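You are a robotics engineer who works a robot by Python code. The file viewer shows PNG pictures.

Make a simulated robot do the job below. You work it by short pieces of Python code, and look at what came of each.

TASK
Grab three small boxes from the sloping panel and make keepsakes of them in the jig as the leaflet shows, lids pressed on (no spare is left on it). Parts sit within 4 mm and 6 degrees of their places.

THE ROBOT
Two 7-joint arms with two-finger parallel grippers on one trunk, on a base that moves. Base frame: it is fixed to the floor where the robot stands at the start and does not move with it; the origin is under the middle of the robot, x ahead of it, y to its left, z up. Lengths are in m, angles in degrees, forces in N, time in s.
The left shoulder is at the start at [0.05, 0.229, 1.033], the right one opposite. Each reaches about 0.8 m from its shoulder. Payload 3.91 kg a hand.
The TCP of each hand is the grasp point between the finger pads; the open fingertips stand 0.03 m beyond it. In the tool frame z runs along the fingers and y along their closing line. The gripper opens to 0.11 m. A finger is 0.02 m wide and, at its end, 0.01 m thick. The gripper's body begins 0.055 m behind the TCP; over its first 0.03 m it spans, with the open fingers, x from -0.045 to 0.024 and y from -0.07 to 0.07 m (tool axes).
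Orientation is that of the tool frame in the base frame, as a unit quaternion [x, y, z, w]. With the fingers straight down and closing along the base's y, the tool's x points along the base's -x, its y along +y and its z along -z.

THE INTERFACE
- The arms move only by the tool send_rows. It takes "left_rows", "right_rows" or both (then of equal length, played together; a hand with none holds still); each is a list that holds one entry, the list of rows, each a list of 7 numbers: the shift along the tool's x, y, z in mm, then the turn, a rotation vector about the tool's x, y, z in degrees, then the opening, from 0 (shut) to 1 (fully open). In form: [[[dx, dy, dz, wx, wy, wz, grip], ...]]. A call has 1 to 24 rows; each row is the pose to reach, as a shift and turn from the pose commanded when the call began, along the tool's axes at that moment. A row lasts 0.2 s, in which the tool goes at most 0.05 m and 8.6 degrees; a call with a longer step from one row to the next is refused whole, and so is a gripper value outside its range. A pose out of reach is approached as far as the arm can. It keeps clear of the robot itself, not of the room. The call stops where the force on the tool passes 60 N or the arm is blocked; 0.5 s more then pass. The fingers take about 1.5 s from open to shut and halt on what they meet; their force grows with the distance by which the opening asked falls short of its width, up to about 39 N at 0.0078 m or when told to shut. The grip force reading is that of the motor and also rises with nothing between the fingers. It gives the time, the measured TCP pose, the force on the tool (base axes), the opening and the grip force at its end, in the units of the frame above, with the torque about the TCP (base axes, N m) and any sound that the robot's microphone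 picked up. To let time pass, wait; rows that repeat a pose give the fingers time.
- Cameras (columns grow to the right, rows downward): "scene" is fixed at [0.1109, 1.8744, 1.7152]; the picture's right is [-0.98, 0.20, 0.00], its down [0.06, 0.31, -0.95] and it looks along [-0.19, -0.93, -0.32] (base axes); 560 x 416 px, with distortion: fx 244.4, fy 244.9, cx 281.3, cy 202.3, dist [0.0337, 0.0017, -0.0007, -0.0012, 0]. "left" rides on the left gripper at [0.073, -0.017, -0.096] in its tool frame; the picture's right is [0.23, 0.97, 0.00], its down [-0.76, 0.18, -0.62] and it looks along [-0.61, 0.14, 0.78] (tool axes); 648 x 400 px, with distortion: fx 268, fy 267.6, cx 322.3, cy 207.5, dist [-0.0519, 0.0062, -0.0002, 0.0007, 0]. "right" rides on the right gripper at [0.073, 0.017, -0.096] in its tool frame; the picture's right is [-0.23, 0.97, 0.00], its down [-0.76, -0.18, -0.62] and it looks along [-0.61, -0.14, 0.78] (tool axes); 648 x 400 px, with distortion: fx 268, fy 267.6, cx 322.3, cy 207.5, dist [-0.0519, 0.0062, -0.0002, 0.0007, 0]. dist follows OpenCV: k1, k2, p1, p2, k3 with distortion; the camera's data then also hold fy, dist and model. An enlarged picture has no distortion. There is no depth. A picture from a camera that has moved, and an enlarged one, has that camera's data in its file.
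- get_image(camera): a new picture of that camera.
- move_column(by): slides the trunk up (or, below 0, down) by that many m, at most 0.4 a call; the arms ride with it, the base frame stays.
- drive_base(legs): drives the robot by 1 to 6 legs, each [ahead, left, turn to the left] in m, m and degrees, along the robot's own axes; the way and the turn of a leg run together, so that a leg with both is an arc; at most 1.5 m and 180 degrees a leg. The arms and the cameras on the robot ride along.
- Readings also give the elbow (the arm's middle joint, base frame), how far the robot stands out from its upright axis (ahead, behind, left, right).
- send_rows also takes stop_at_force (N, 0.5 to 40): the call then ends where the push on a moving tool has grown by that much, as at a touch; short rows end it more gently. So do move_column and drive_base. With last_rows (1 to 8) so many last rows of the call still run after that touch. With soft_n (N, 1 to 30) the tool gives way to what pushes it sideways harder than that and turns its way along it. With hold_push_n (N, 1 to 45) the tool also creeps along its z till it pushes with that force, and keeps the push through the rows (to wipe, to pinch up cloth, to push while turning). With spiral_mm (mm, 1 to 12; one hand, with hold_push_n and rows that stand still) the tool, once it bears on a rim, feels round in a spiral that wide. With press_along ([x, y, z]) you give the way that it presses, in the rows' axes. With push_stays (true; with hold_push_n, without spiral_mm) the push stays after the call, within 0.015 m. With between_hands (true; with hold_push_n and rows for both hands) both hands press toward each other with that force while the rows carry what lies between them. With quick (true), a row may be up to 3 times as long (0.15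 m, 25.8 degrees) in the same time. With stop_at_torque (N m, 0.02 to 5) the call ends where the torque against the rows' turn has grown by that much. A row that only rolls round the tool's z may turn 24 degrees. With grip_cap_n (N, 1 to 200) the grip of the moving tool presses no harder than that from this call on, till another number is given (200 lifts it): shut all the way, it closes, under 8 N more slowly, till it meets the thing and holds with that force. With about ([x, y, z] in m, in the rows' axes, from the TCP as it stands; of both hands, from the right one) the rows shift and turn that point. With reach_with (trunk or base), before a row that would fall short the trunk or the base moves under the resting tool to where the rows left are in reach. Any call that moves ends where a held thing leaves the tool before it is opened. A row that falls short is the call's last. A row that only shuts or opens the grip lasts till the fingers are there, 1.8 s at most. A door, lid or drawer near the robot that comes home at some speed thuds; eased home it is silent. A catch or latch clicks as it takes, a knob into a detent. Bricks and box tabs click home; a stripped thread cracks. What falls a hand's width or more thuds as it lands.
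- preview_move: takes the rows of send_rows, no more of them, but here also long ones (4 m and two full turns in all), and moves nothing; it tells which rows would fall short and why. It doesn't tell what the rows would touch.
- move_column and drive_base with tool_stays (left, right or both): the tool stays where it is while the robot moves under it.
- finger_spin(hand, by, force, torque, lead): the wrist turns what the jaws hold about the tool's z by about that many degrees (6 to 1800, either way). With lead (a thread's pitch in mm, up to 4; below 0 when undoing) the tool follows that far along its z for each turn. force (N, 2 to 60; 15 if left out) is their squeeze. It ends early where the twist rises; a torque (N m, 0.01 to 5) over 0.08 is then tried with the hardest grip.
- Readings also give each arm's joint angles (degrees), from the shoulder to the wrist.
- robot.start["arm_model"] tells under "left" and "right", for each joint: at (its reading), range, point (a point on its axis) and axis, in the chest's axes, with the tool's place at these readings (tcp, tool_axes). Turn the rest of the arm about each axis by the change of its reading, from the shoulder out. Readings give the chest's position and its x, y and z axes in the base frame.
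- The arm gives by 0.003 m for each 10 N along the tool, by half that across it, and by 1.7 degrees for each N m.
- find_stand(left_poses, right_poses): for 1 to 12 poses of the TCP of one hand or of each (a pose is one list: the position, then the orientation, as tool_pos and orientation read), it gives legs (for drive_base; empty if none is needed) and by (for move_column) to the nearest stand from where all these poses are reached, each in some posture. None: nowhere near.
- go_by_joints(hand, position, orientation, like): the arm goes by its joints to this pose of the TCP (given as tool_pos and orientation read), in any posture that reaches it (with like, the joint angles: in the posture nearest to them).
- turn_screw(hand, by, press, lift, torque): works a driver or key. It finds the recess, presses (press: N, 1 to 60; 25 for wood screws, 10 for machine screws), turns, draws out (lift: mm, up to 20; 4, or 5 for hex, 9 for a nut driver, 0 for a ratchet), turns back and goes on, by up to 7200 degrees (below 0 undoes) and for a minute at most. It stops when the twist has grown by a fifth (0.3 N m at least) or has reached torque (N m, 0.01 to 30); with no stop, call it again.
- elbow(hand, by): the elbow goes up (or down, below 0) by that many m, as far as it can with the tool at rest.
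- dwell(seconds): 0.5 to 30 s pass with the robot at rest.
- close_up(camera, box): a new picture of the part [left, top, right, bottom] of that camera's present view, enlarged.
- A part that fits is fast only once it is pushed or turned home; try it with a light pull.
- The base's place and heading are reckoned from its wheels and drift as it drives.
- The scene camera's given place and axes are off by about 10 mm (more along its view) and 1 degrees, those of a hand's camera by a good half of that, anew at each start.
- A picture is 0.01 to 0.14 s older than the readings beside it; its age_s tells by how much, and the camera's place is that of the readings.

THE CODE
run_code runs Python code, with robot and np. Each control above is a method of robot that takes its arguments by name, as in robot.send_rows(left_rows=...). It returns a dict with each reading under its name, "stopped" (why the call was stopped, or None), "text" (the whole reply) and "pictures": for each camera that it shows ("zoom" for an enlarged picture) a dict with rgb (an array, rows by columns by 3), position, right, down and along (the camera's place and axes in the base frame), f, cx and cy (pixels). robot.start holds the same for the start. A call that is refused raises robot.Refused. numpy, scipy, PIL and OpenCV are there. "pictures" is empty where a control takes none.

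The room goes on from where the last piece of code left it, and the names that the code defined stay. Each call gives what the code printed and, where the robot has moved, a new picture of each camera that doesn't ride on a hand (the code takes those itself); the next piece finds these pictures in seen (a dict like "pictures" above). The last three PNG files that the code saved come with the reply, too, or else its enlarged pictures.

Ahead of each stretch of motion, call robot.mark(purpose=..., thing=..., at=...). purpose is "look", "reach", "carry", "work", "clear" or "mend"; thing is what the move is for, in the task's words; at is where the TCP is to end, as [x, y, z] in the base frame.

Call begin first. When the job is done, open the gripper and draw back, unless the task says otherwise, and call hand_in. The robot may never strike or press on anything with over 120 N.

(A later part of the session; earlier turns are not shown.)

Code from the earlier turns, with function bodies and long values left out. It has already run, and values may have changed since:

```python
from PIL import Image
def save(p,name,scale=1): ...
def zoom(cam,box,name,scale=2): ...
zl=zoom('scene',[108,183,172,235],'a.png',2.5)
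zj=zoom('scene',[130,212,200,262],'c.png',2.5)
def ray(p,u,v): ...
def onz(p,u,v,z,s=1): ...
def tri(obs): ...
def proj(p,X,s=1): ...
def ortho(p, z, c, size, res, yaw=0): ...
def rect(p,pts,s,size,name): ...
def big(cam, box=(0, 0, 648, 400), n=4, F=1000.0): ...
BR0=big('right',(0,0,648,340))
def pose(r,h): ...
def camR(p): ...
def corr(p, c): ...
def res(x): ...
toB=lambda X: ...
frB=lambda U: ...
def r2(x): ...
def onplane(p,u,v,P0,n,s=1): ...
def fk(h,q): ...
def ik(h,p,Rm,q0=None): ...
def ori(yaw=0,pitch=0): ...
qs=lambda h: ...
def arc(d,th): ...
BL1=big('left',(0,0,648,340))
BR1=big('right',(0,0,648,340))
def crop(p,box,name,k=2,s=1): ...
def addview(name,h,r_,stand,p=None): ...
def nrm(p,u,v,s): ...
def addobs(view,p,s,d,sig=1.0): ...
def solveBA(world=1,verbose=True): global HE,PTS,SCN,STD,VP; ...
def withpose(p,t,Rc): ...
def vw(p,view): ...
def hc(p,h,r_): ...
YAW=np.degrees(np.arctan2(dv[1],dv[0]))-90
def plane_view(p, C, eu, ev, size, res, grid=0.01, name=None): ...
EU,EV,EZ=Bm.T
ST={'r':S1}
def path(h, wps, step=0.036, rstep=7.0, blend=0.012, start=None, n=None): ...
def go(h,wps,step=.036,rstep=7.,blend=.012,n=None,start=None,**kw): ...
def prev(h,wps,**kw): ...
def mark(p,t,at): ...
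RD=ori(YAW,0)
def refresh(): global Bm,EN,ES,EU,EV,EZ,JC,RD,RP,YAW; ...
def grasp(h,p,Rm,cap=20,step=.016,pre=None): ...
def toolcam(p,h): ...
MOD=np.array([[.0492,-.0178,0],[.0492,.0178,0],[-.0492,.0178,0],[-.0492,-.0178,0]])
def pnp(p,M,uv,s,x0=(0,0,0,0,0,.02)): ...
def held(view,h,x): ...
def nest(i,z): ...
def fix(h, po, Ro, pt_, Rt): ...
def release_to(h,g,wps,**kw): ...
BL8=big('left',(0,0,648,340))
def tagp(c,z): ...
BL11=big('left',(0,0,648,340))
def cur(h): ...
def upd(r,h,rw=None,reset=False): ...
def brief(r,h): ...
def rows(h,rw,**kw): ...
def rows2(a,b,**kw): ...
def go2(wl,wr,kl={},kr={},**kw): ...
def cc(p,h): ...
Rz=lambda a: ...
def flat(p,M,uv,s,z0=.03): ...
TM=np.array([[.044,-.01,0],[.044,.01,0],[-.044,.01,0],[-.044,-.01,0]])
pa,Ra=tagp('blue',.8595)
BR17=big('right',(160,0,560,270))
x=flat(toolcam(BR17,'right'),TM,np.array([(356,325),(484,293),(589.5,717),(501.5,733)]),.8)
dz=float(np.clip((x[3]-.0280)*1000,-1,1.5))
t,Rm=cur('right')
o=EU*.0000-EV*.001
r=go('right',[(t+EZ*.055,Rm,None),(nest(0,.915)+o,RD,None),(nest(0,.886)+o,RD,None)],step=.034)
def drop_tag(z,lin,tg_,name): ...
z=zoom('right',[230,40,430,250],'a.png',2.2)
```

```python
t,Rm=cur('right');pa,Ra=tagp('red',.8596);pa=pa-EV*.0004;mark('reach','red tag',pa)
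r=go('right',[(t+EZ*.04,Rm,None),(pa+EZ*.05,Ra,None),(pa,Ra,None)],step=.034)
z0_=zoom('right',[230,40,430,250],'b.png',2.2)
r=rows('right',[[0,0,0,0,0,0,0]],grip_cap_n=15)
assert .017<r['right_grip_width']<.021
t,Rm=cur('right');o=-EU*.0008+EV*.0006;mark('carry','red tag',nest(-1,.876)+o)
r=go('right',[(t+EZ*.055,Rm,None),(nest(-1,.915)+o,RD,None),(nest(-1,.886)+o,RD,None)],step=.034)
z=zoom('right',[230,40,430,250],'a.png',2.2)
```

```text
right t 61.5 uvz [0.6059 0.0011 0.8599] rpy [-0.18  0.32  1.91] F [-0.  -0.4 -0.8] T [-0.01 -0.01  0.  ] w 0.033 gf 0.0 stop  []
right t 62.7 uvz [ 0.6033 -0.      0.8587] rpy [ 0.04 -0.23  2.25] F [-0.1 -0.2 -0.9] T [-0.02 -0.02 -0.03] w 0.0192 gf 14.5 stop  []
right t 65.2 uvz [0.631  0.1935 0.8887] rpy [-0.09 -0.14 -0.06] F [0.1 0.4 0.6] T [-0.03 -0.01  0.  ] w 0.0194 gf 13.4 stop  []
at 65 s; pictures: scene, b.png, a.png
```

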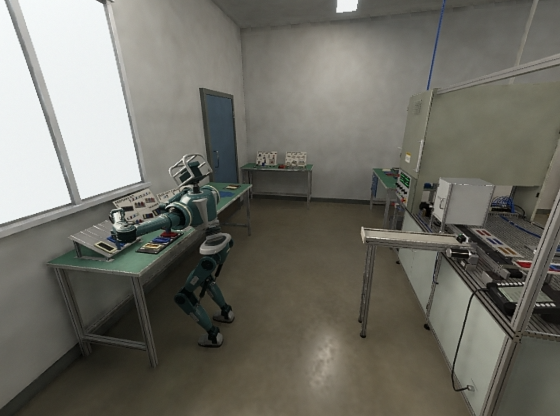

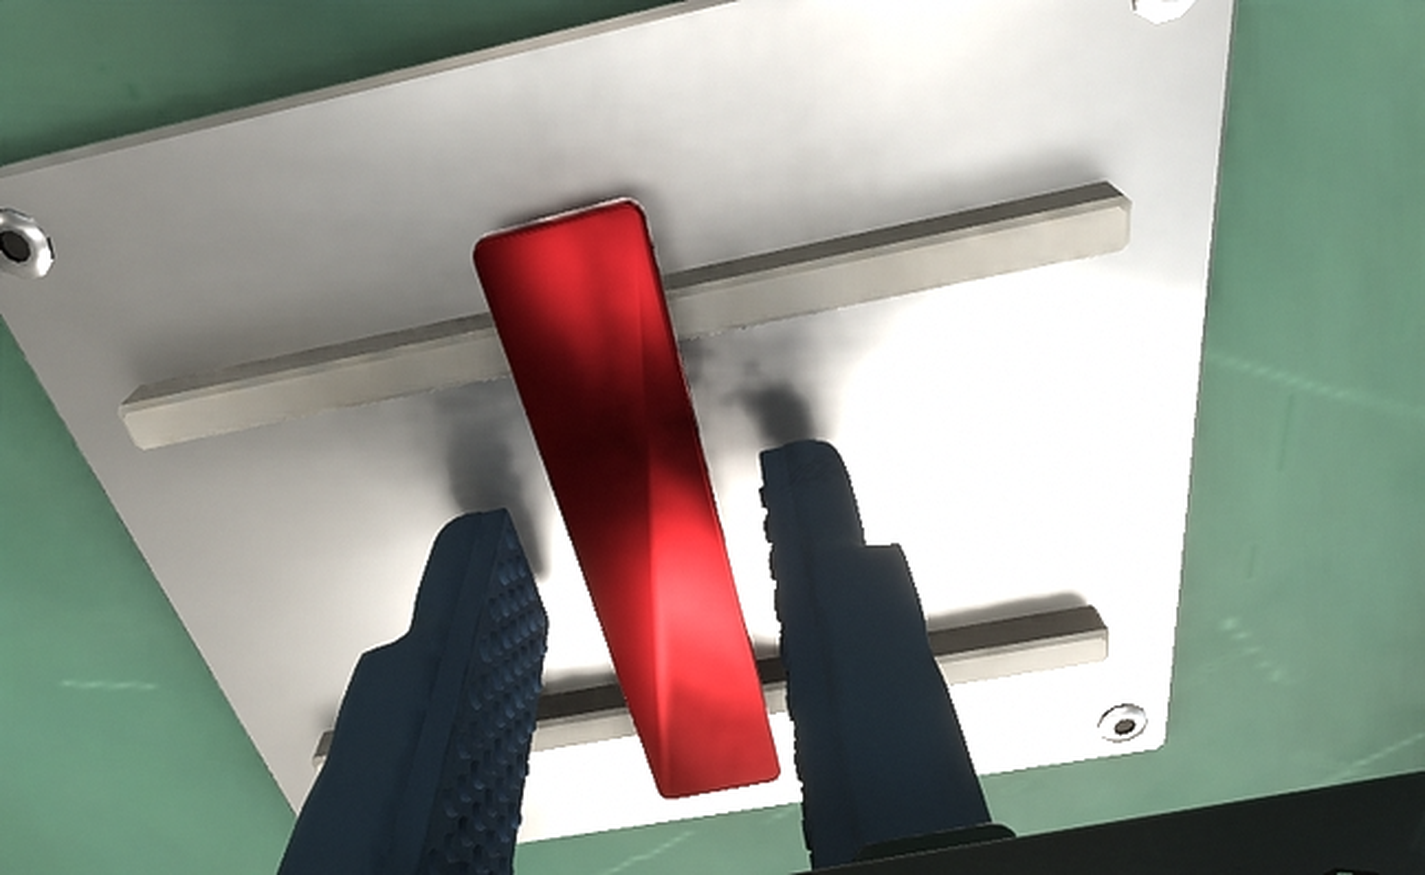

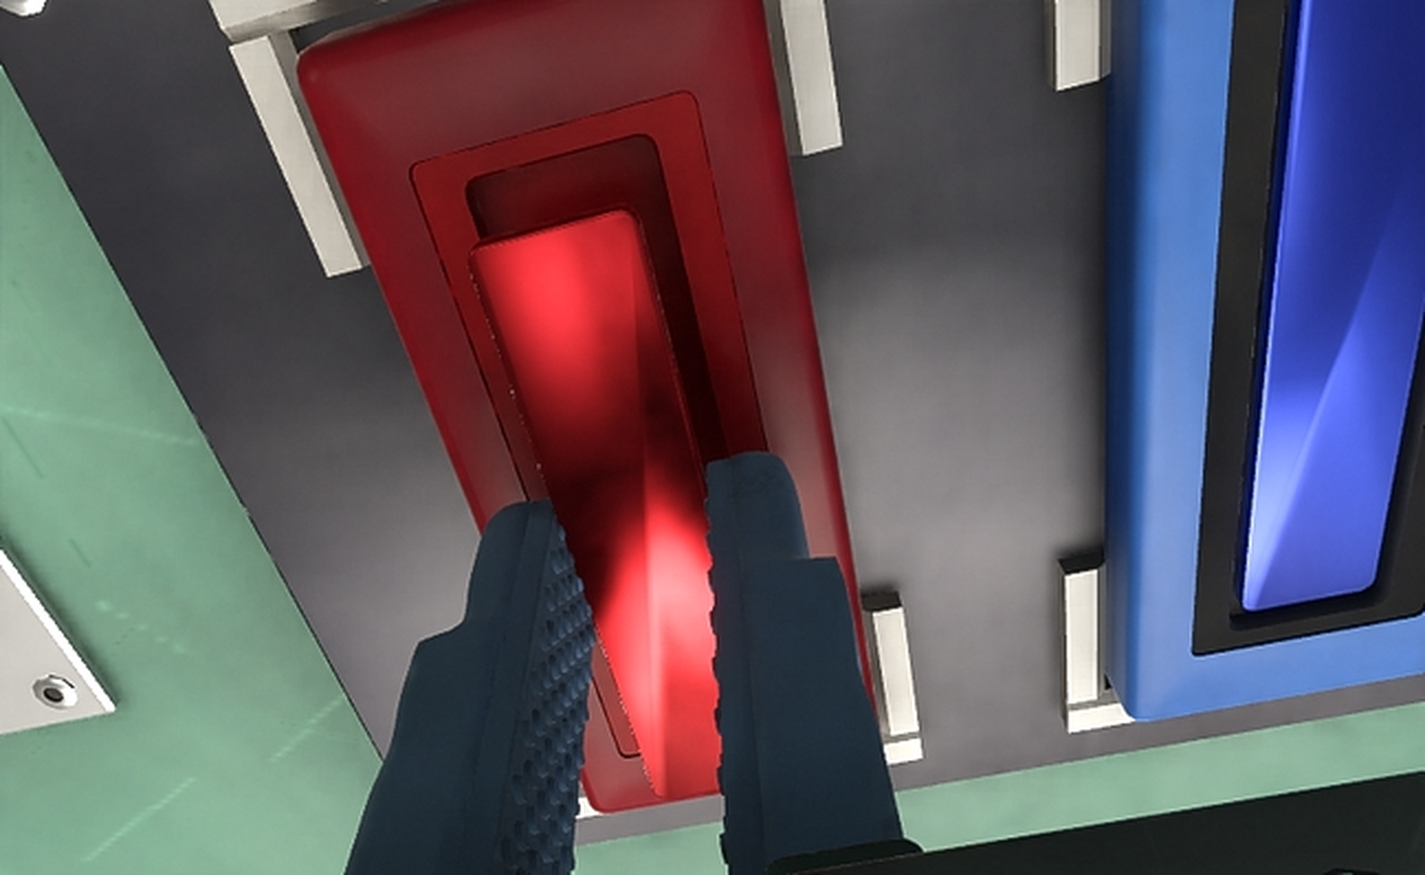

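```python
pt=toolcam(z,'right')
flat(pt,MOD[[0,1,3]],np.array([(406,166),(693,88),(621,759)]),2.2);flat(pt,TM[[0,1,3]],np.array([(466,250),(636,208),(655,799)]),2.2)
flat(toolcam(z0_,'right'),TM,np.array([(469,242),(642,199),(781,779),(663,799)]),2.2)
z1=zoom('scene',[150,224,182,248],'b.png',2)
```

```text
yaw 0.1 pos mm [ 0.9   0.08 43.54] res 0.5
yaw 0.22 pos mm [-1.32 -0.59 28.68] res 0.8
yaw 0.1 pos mm [-0.23  0.52 27.13] res 2.7
at 65 s; pictures: b.png
```

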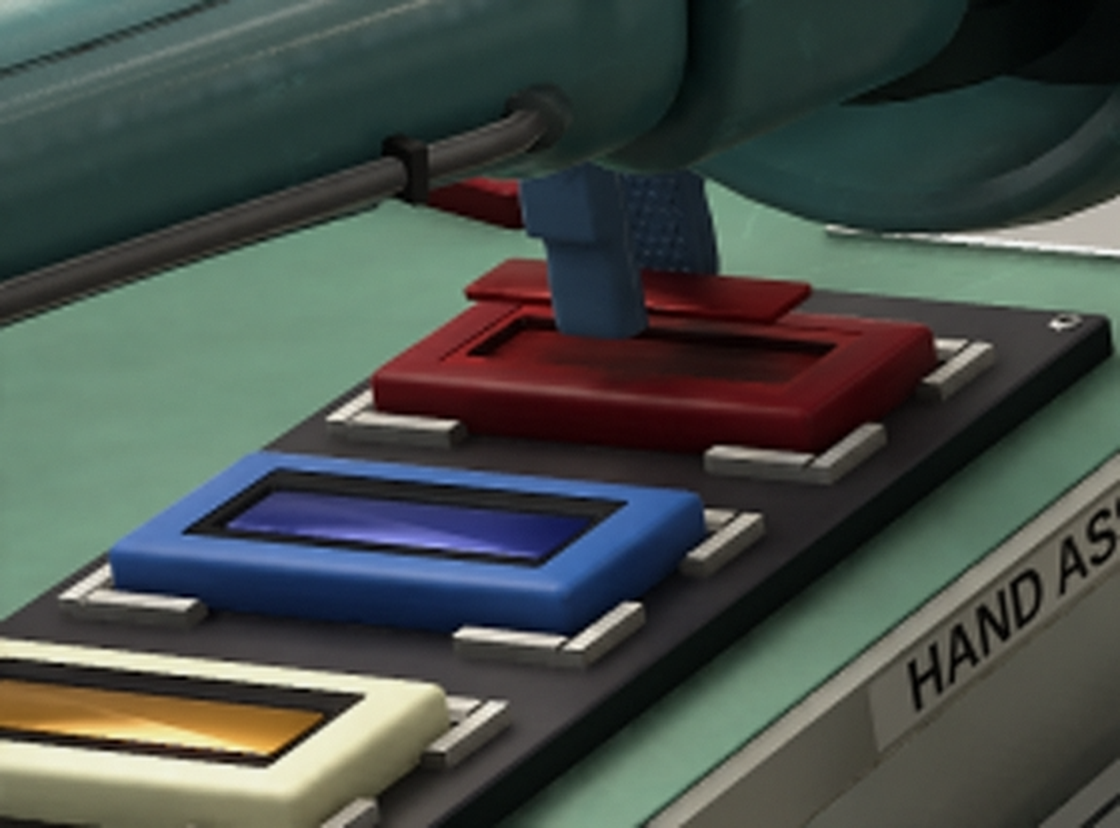

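```python
drop_tag(z,[(406,166),(693,88),(621,759)],[(466,249),(637,206),(655,799)],'red tag')
z=zoom('right',[230,40,430,250],'a.png',2.2)
solveBA();refresh()
for k in 'ABCD':print(toB(PTS['lid'+k]))
LC=np.mean([PTS['lid'+k] for k in 'ABCD'],0);dl=PTS['lidC']+PTS['lidD']-PTS['lidA']-PTS['lidB'];LY=np.degrees(np.arctan2(dl[1],dl[0]));print(toB(LC),LY-YAW)
e1=Rz(LY)[:,0];e2=Rz(LY)[:,1]
ims=[np.array(plane_view(p,LC,e1,e2,(.1,.17),.0002)) for p in(vw(BR1,'R1'),vw(BL1,'L1'),vw(BL8,'L8'))]
Image.fromarray(np.hstack(ims)).save('b.png')
```

```text
yaw 0.1 pos mm [ 0.9   0.08 43.54] res 0.5
yaw 0.26 pos mm [-1.11 -0.48 28.41] res 0.4
right t 66.4 uvz [0.6297 0.1942 0.8766] rpy [ 0.02 -0.11  0.05] F [ 0.2 -0.3  0. ] T [-0.04  0.01  0.03] w 0.0194 gf 14.0 stop  []
right t 66.9 uvz [0.6297 0.1942 0.8766] rpy [ 0.02 -0.11  0.05] F [-0.3 -0.1  0.5] T [-0.02 -0.01  0.01] w 0.0331 gf 0.0 stop  []
cost 52.4 n 148 worst [('L8', 'b5', np.float64(1.7)), ('S', 'BuB', np.float64(1.6)), ('S', 'rNR', np.float64(1.5)), ('L8', 'lidC', np.float64(1.5))]
[[-0.0019 -0.0077  0.0077 -0.0006 -0.0001 -0.0046]
 [ 0.0017 -0.0008  0.0047 -0.0074 -0.0061  0.0025]
 [-0.0017  0.0017  0.006   0.0005  0.0044 -0.0036]] 
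sd [0.0016 0.0014 0.0011 0.0004 0.0004 0.0006 0.0017 0.0013 0.0012 0.0004
 0.0004 0.0006] 
stands [-0.0032  0.0027 -0.0047]
yaw -23.110677436260247 jig [0.6306 0.291  0.8302]
[0.7552 0.0357 0.8294]
[0.7648 0.0707 0.8298]
[0.8567 0.044  0.8283]
[0.847  0.0095 0.8282]
[0.8059 0.04   0.8289] -16.110251056465565
at 67 s; pictures: scene, a.png, b.png
```

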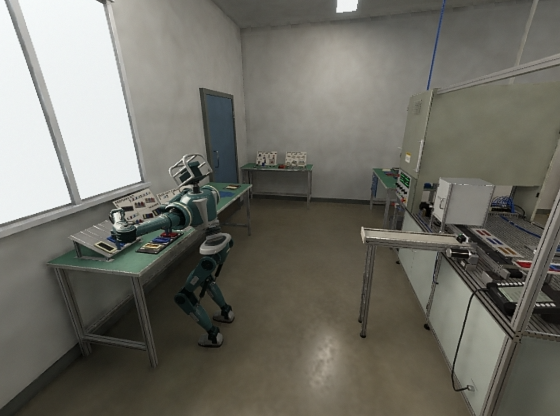

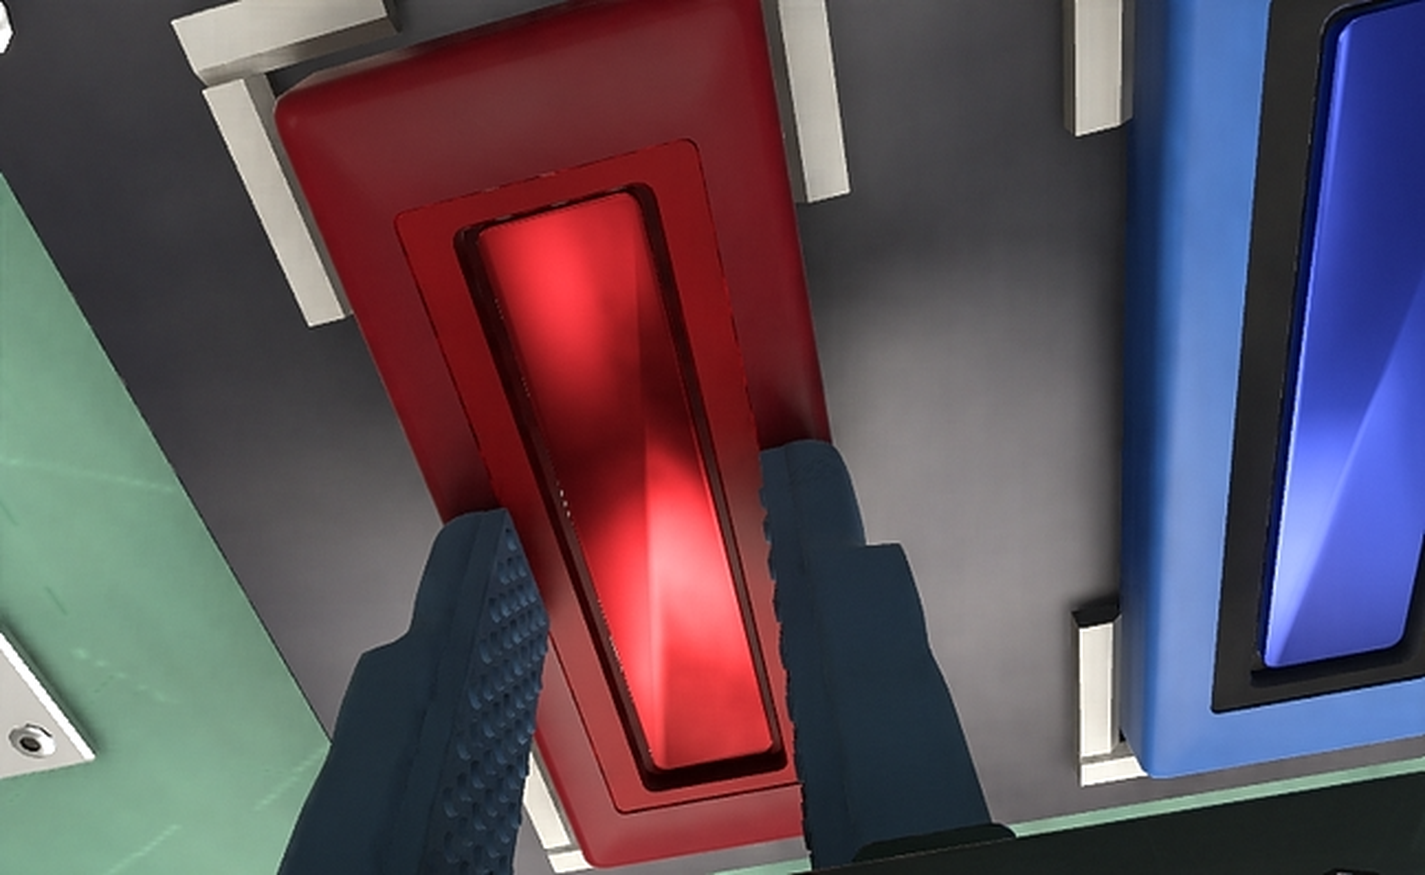

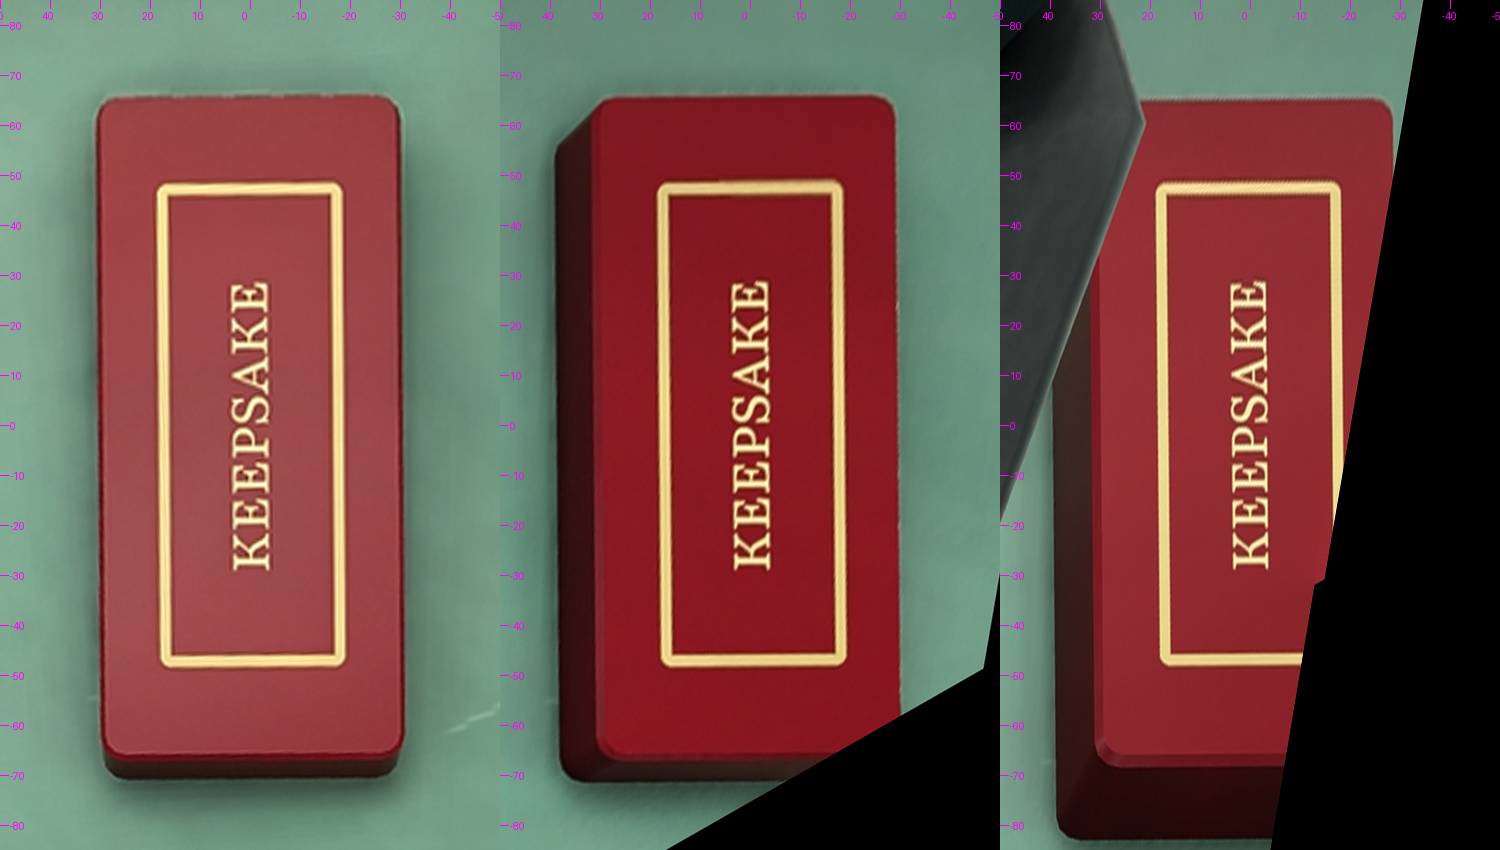

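```python
X0,e=tri([(vw(BR1,'R1'),648,340,.6),(vw(zj,'S'),869,259,2.5),(vw(BL11,'L11'),110,524,.6)]);print('bottom left',toB(X0),e)
o,d1=ray(vw(BR1,'R1'),648/.6,340/.6);_,d2=ray(vw(BR1,'R1'),626/.6,645/.6);n=np.cross(d1,d2);n/=np.linalg.norm(n)
X1=onplane(vw(zl,'S'),1007,237,o,n,2.5);print('top left',toB(X1))
X2,e=tri([(vw(BR1,'R1'),119,370,.6),(vw(BR0,'R0'),113,504,.6)]);print('bottom right',toB(X2),e)
X3,e=tri([(vw(BR1,'R1'),689,529,.6),(vw(zj,'S'),546,202,2.5)]);print('base back left',toB(X3),e)
K0,e=tri([(vw(BR1,'R1'),944,501,.6),(vw(zl,'S'),617,975,2.5),(vw(BL1,'L1'),381,380,.6)]);print('keepsake leaflet bottom left',toB(K0),e)
Rg=ori(LY+.4,0);tgl=LC+EZ*.024
for k in np.linspace(0,1,9):print(Rg.T@(X0+(X1-X0)*k-tgl))
z1=zoom('scene',[100,205,140,255],'a.png',2.2)
z2=zoom('scene',[145,200,195,250],'b.png',2.2)
p=robot.get_image(camera='left')['pictures']['left'];save(p,'c.png',2)
```

```text
bottom left [ 0.7485 -0.0353  0.8194] [0.0007, 0.0012, 0.0012]
top left [ 0.8978 -0.0619  1.0818]
bottom right [ 0.6774 -0.4479  0.8245] [0.0004, 0.0004]
base back left [ 0.9374 -0.0682  0.8194] [0.0003, 0.0003]
keepsake leaflet bottom left [0.954  0.1754 0.8241] [0.0003, 0.0004, 0.0004]
[ 0.0349 -0.088   0.0335]
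[ 0.016  -0.0862  0.0007]
[-0.0028 -0.0843 -0.0321]
[-0.0217 -0.0825 -0.0649]
[-0.0406 -0.0806 -0.0977]
[-0.0594 -0.0788 -0.1305]
[-0.0783 -0.0769 -0.1633]
[-0.0971 -0.0751 -0.1961]
[-0.116  -0.0732 -0.2289]
at 67 s; pictures: a.png, b.png, c.png
```

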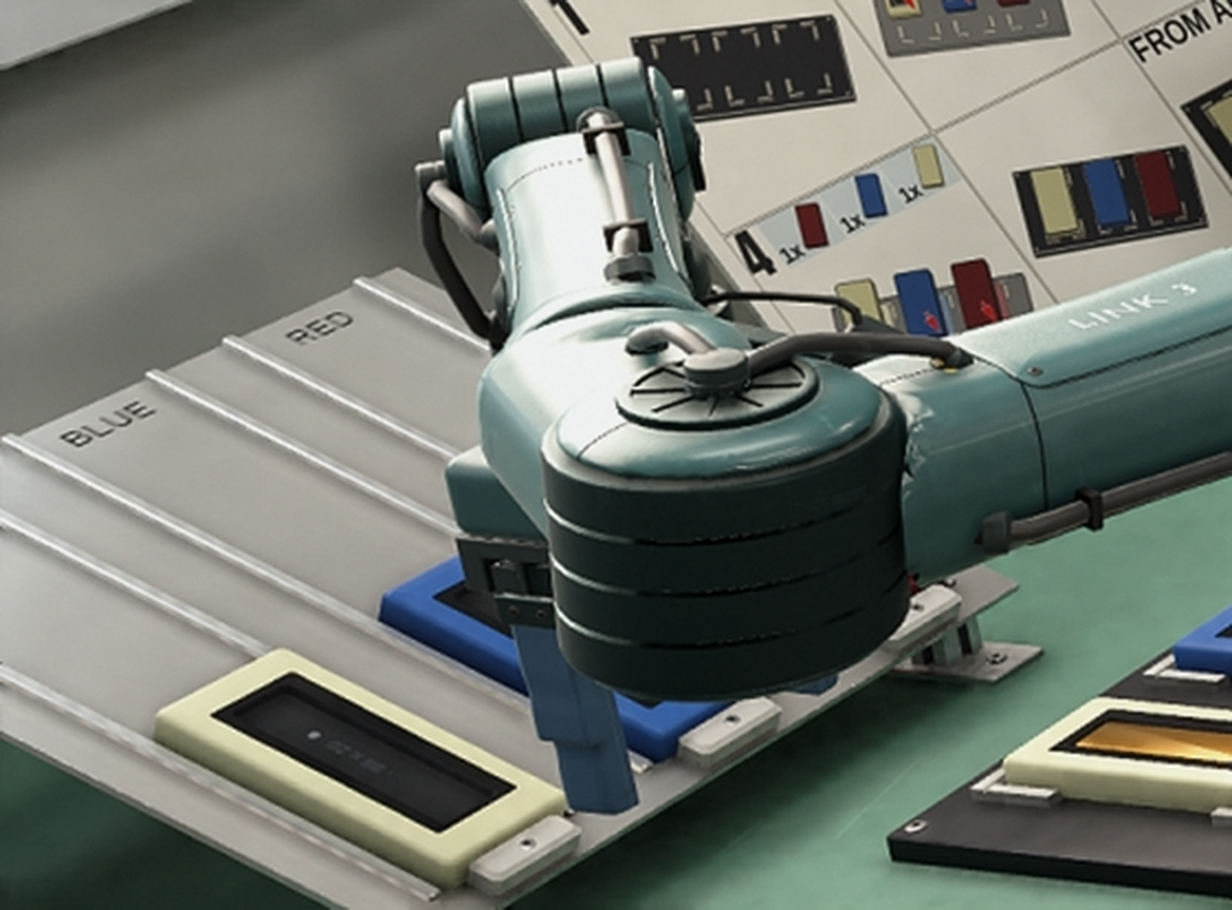

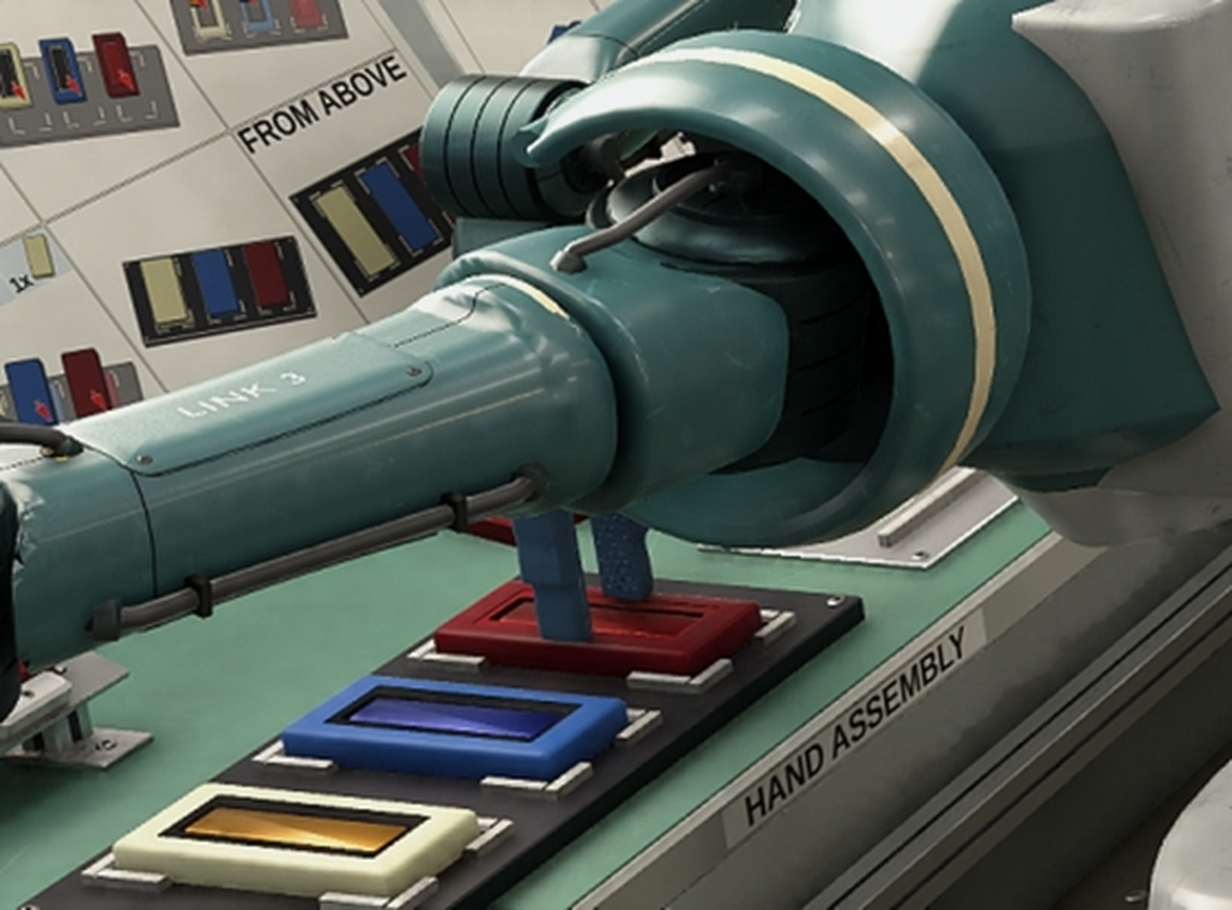

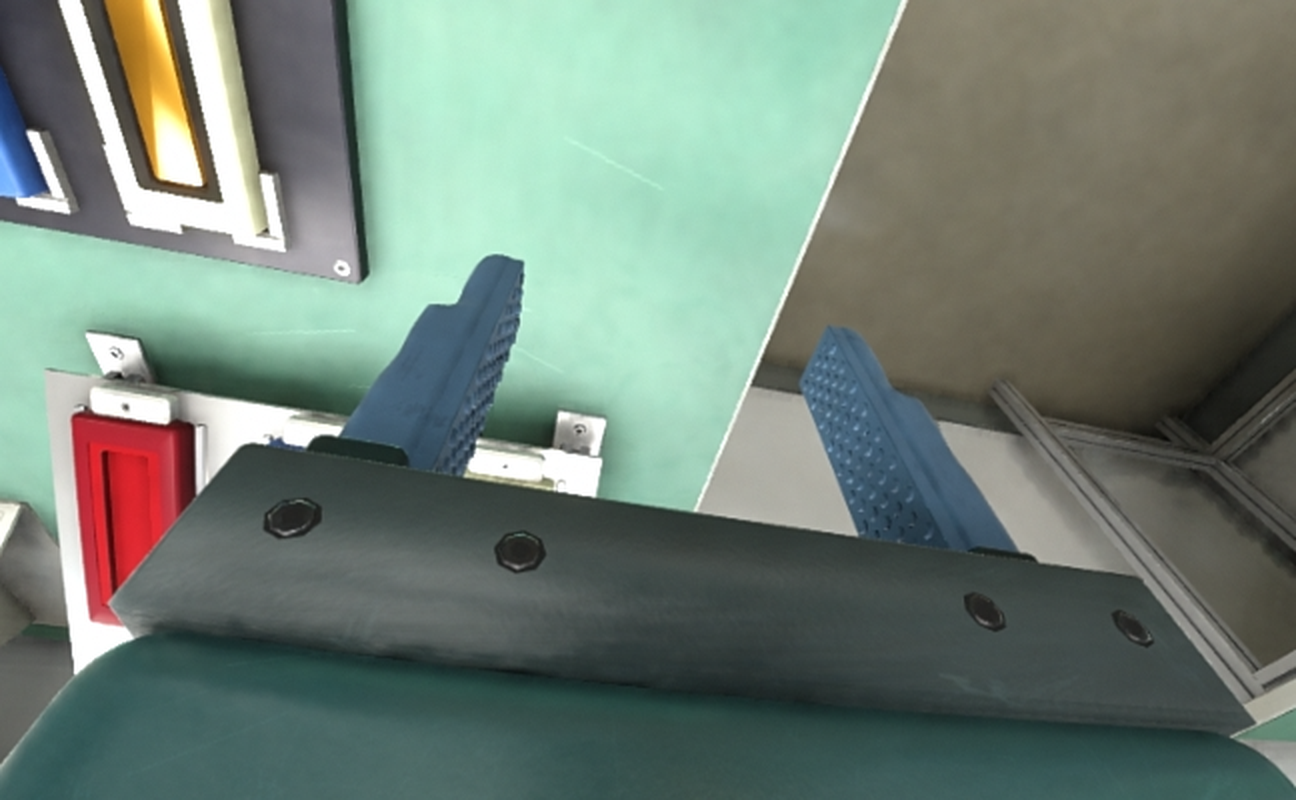

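```python
t,Rm=cur('right');mark('reach','red lid',LC+EZ*.0235)
r=go('right',[(t+EZ*.04,Rm,None),(LC+EZ*.085+e2*.018-e1*.01,Rg,.70),(LC+EZ*.048,Rg,.70)],step=.03);S20=r
BR20=big('right',(0,0,648,340));save(BR20,'a.png',.6)
```

```text
right t 69.7 uvz [0.8053 0.0384 0.8754] rpy [  0.07   0.15 -15.32] F [-0.4 -0.4  0.5] T [ 0.05  0.02 -0.03] w 0.0767 gf 0.0 stop  []
at 70 s; pictures: scene, a.png
```

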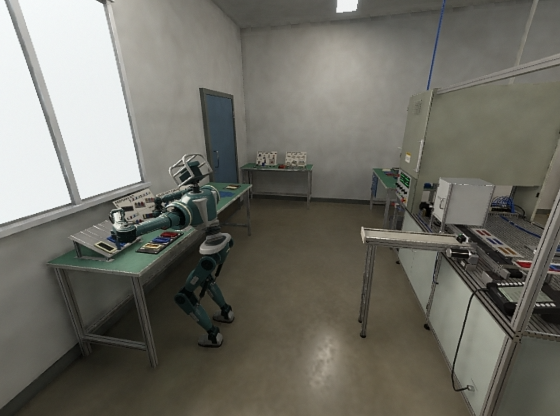

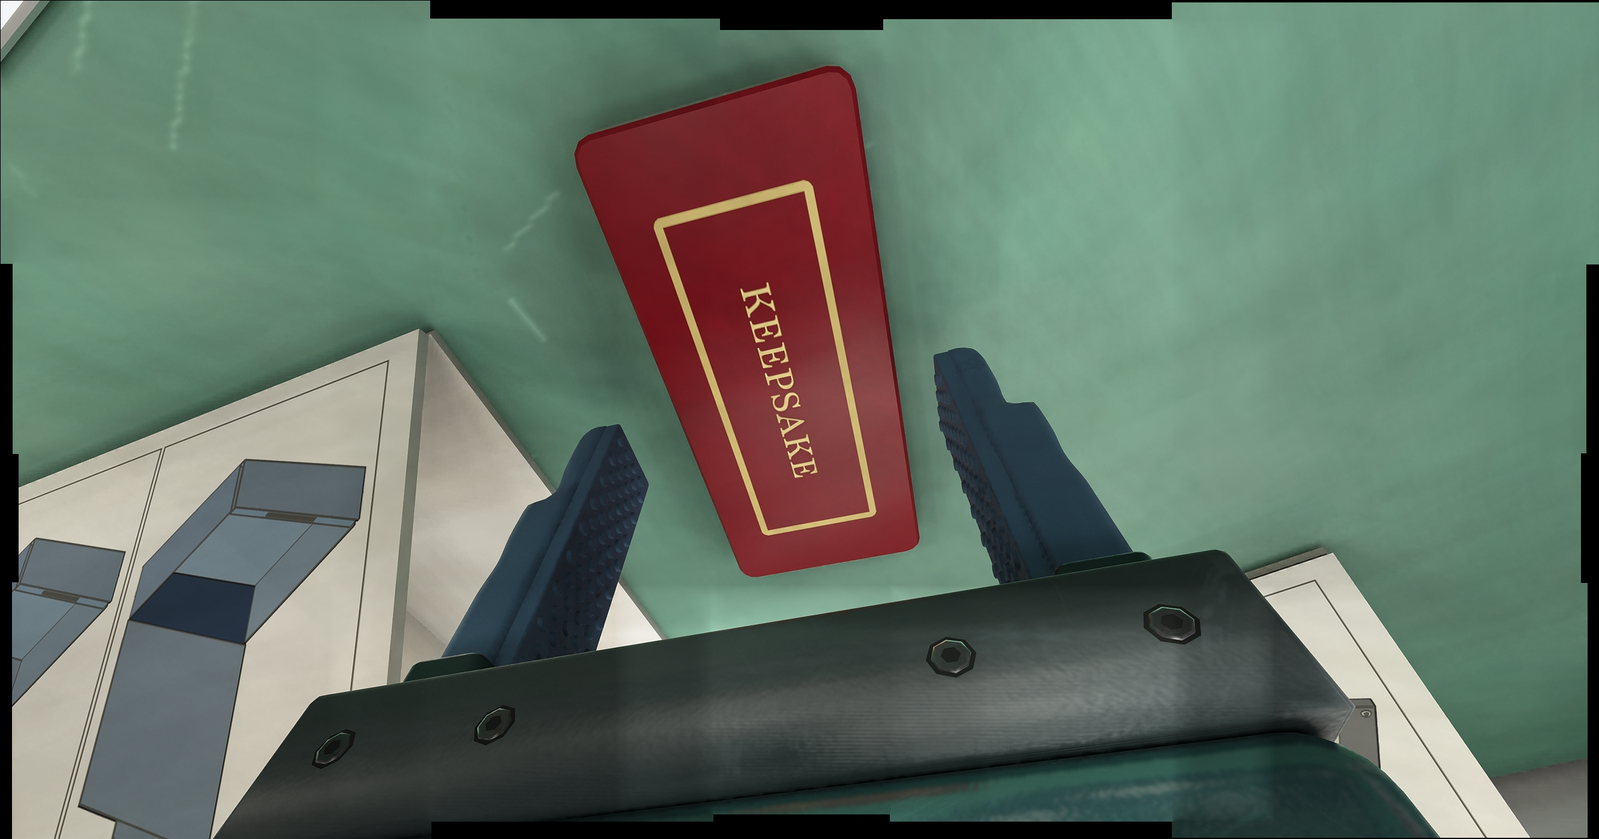

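```python
LM=np.array([[.046,-.0164,0],[.046,.0164,0],[-.046,.0164,0],[-.046,-.0164,0]])
pt=toolcam(BR20,'right');uv=np.array([(663.5,227.5),(804,191),(871,512),(768,530)])
x=flat(pt,LM,uv,.6);pnp(pt,LM,uv,.6);t,Rm=cur('right');print(Rm.T@(LC-t))
Ry=Rz(np.degrees(x[0]))
_=plane_view(pt,x[1:],-Ry[:,0],Ry[:,1],(.1,.15),.000125,name='a.png')
print(onz(pt,427,331,x[3]+.009,.6))
```

```text
yaw 0.23 pos mm [ 0.63  0.84 46.11] res 0.8
rot [-0.93 -0.58  0.12] pos mm [ 0.48  0.75 46.65] res 0.6
[-0.0001  0.0007  0.0474]
[ 0.0358 -0.0877  0.0551]
at 70 s; pictures: a.png
```

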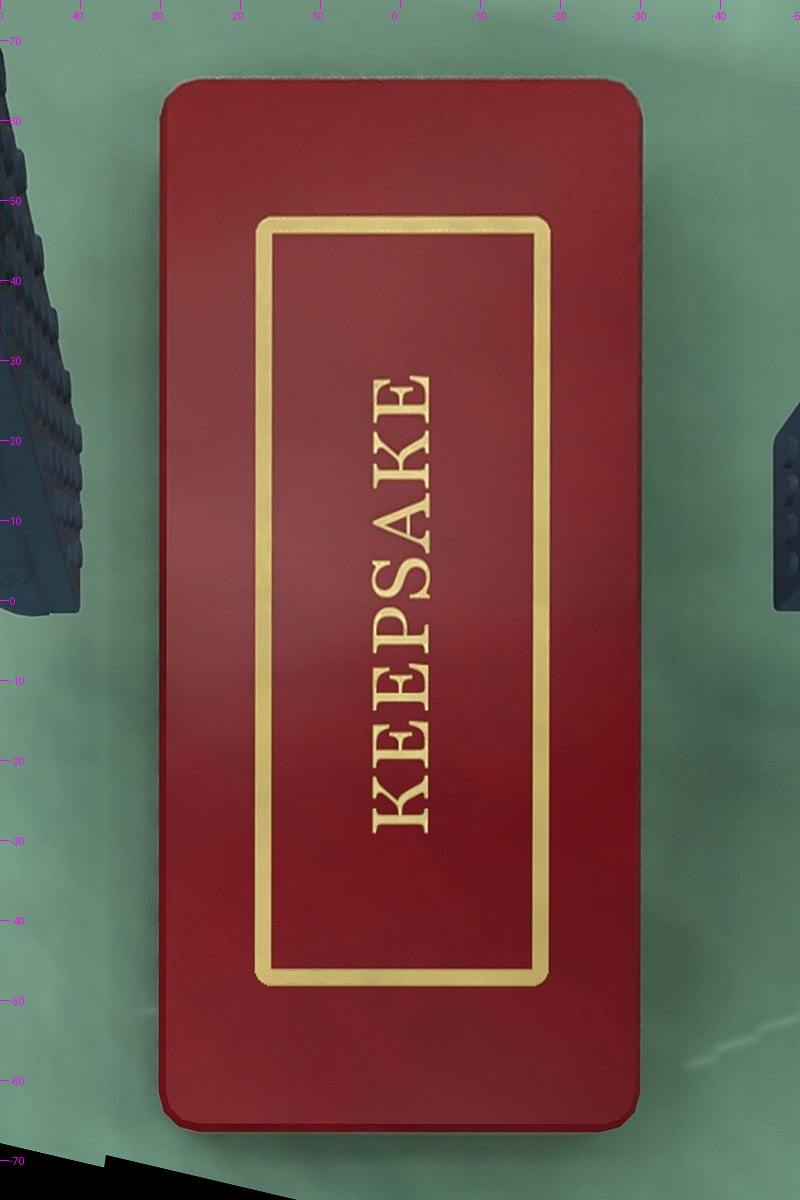

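```python
t,Rm=cur('right');tp=t+Rm@np.array([.0004,.0006,.0235]);tR=Rm@Rz(.3)
r=grasp('right',tp,tR,cap=30,step=.014)
assert .057<r['right_grip_width']<.063
BR21=big('right',(160,0,520,270))
t,Rm=cur('right');o=-EU*.0008+EV*.0006;mark('carry','red lid',nest(-1,.87)+o)
r=go('right',[(t+EZ*.055+e2*.008,Rm,None),(nest(-1,.92)+o,RD,None),(nest(-1,.898)+o,RD,None)],step=.03);S22=r
BR22=big('right',(0,0,648,340));save(BR22,'a.png',.6)
z1=zoom('scene',[150,224,182,248],'b.png',2)
```

```text
right t 71.9 uvz [0.8065 0.0398 0.8533] rpy [  0.03   0.25 -16.04] F [-0.4  0.9 -0.8] T [0.   0.   0.01] w 0.0604 gf 26.4 stop  []
right t 74.7 uvz [0.6289 0.1938 0.8961] rpy [-0.2  -0.16 -0.07] F [ 0.4 -0.3  0. ] T [ 0.   -0.03  0.  ] w 0.0603 gf 26.3 stop  []
at 75 s; pictures: scene, a.png, b.png
```

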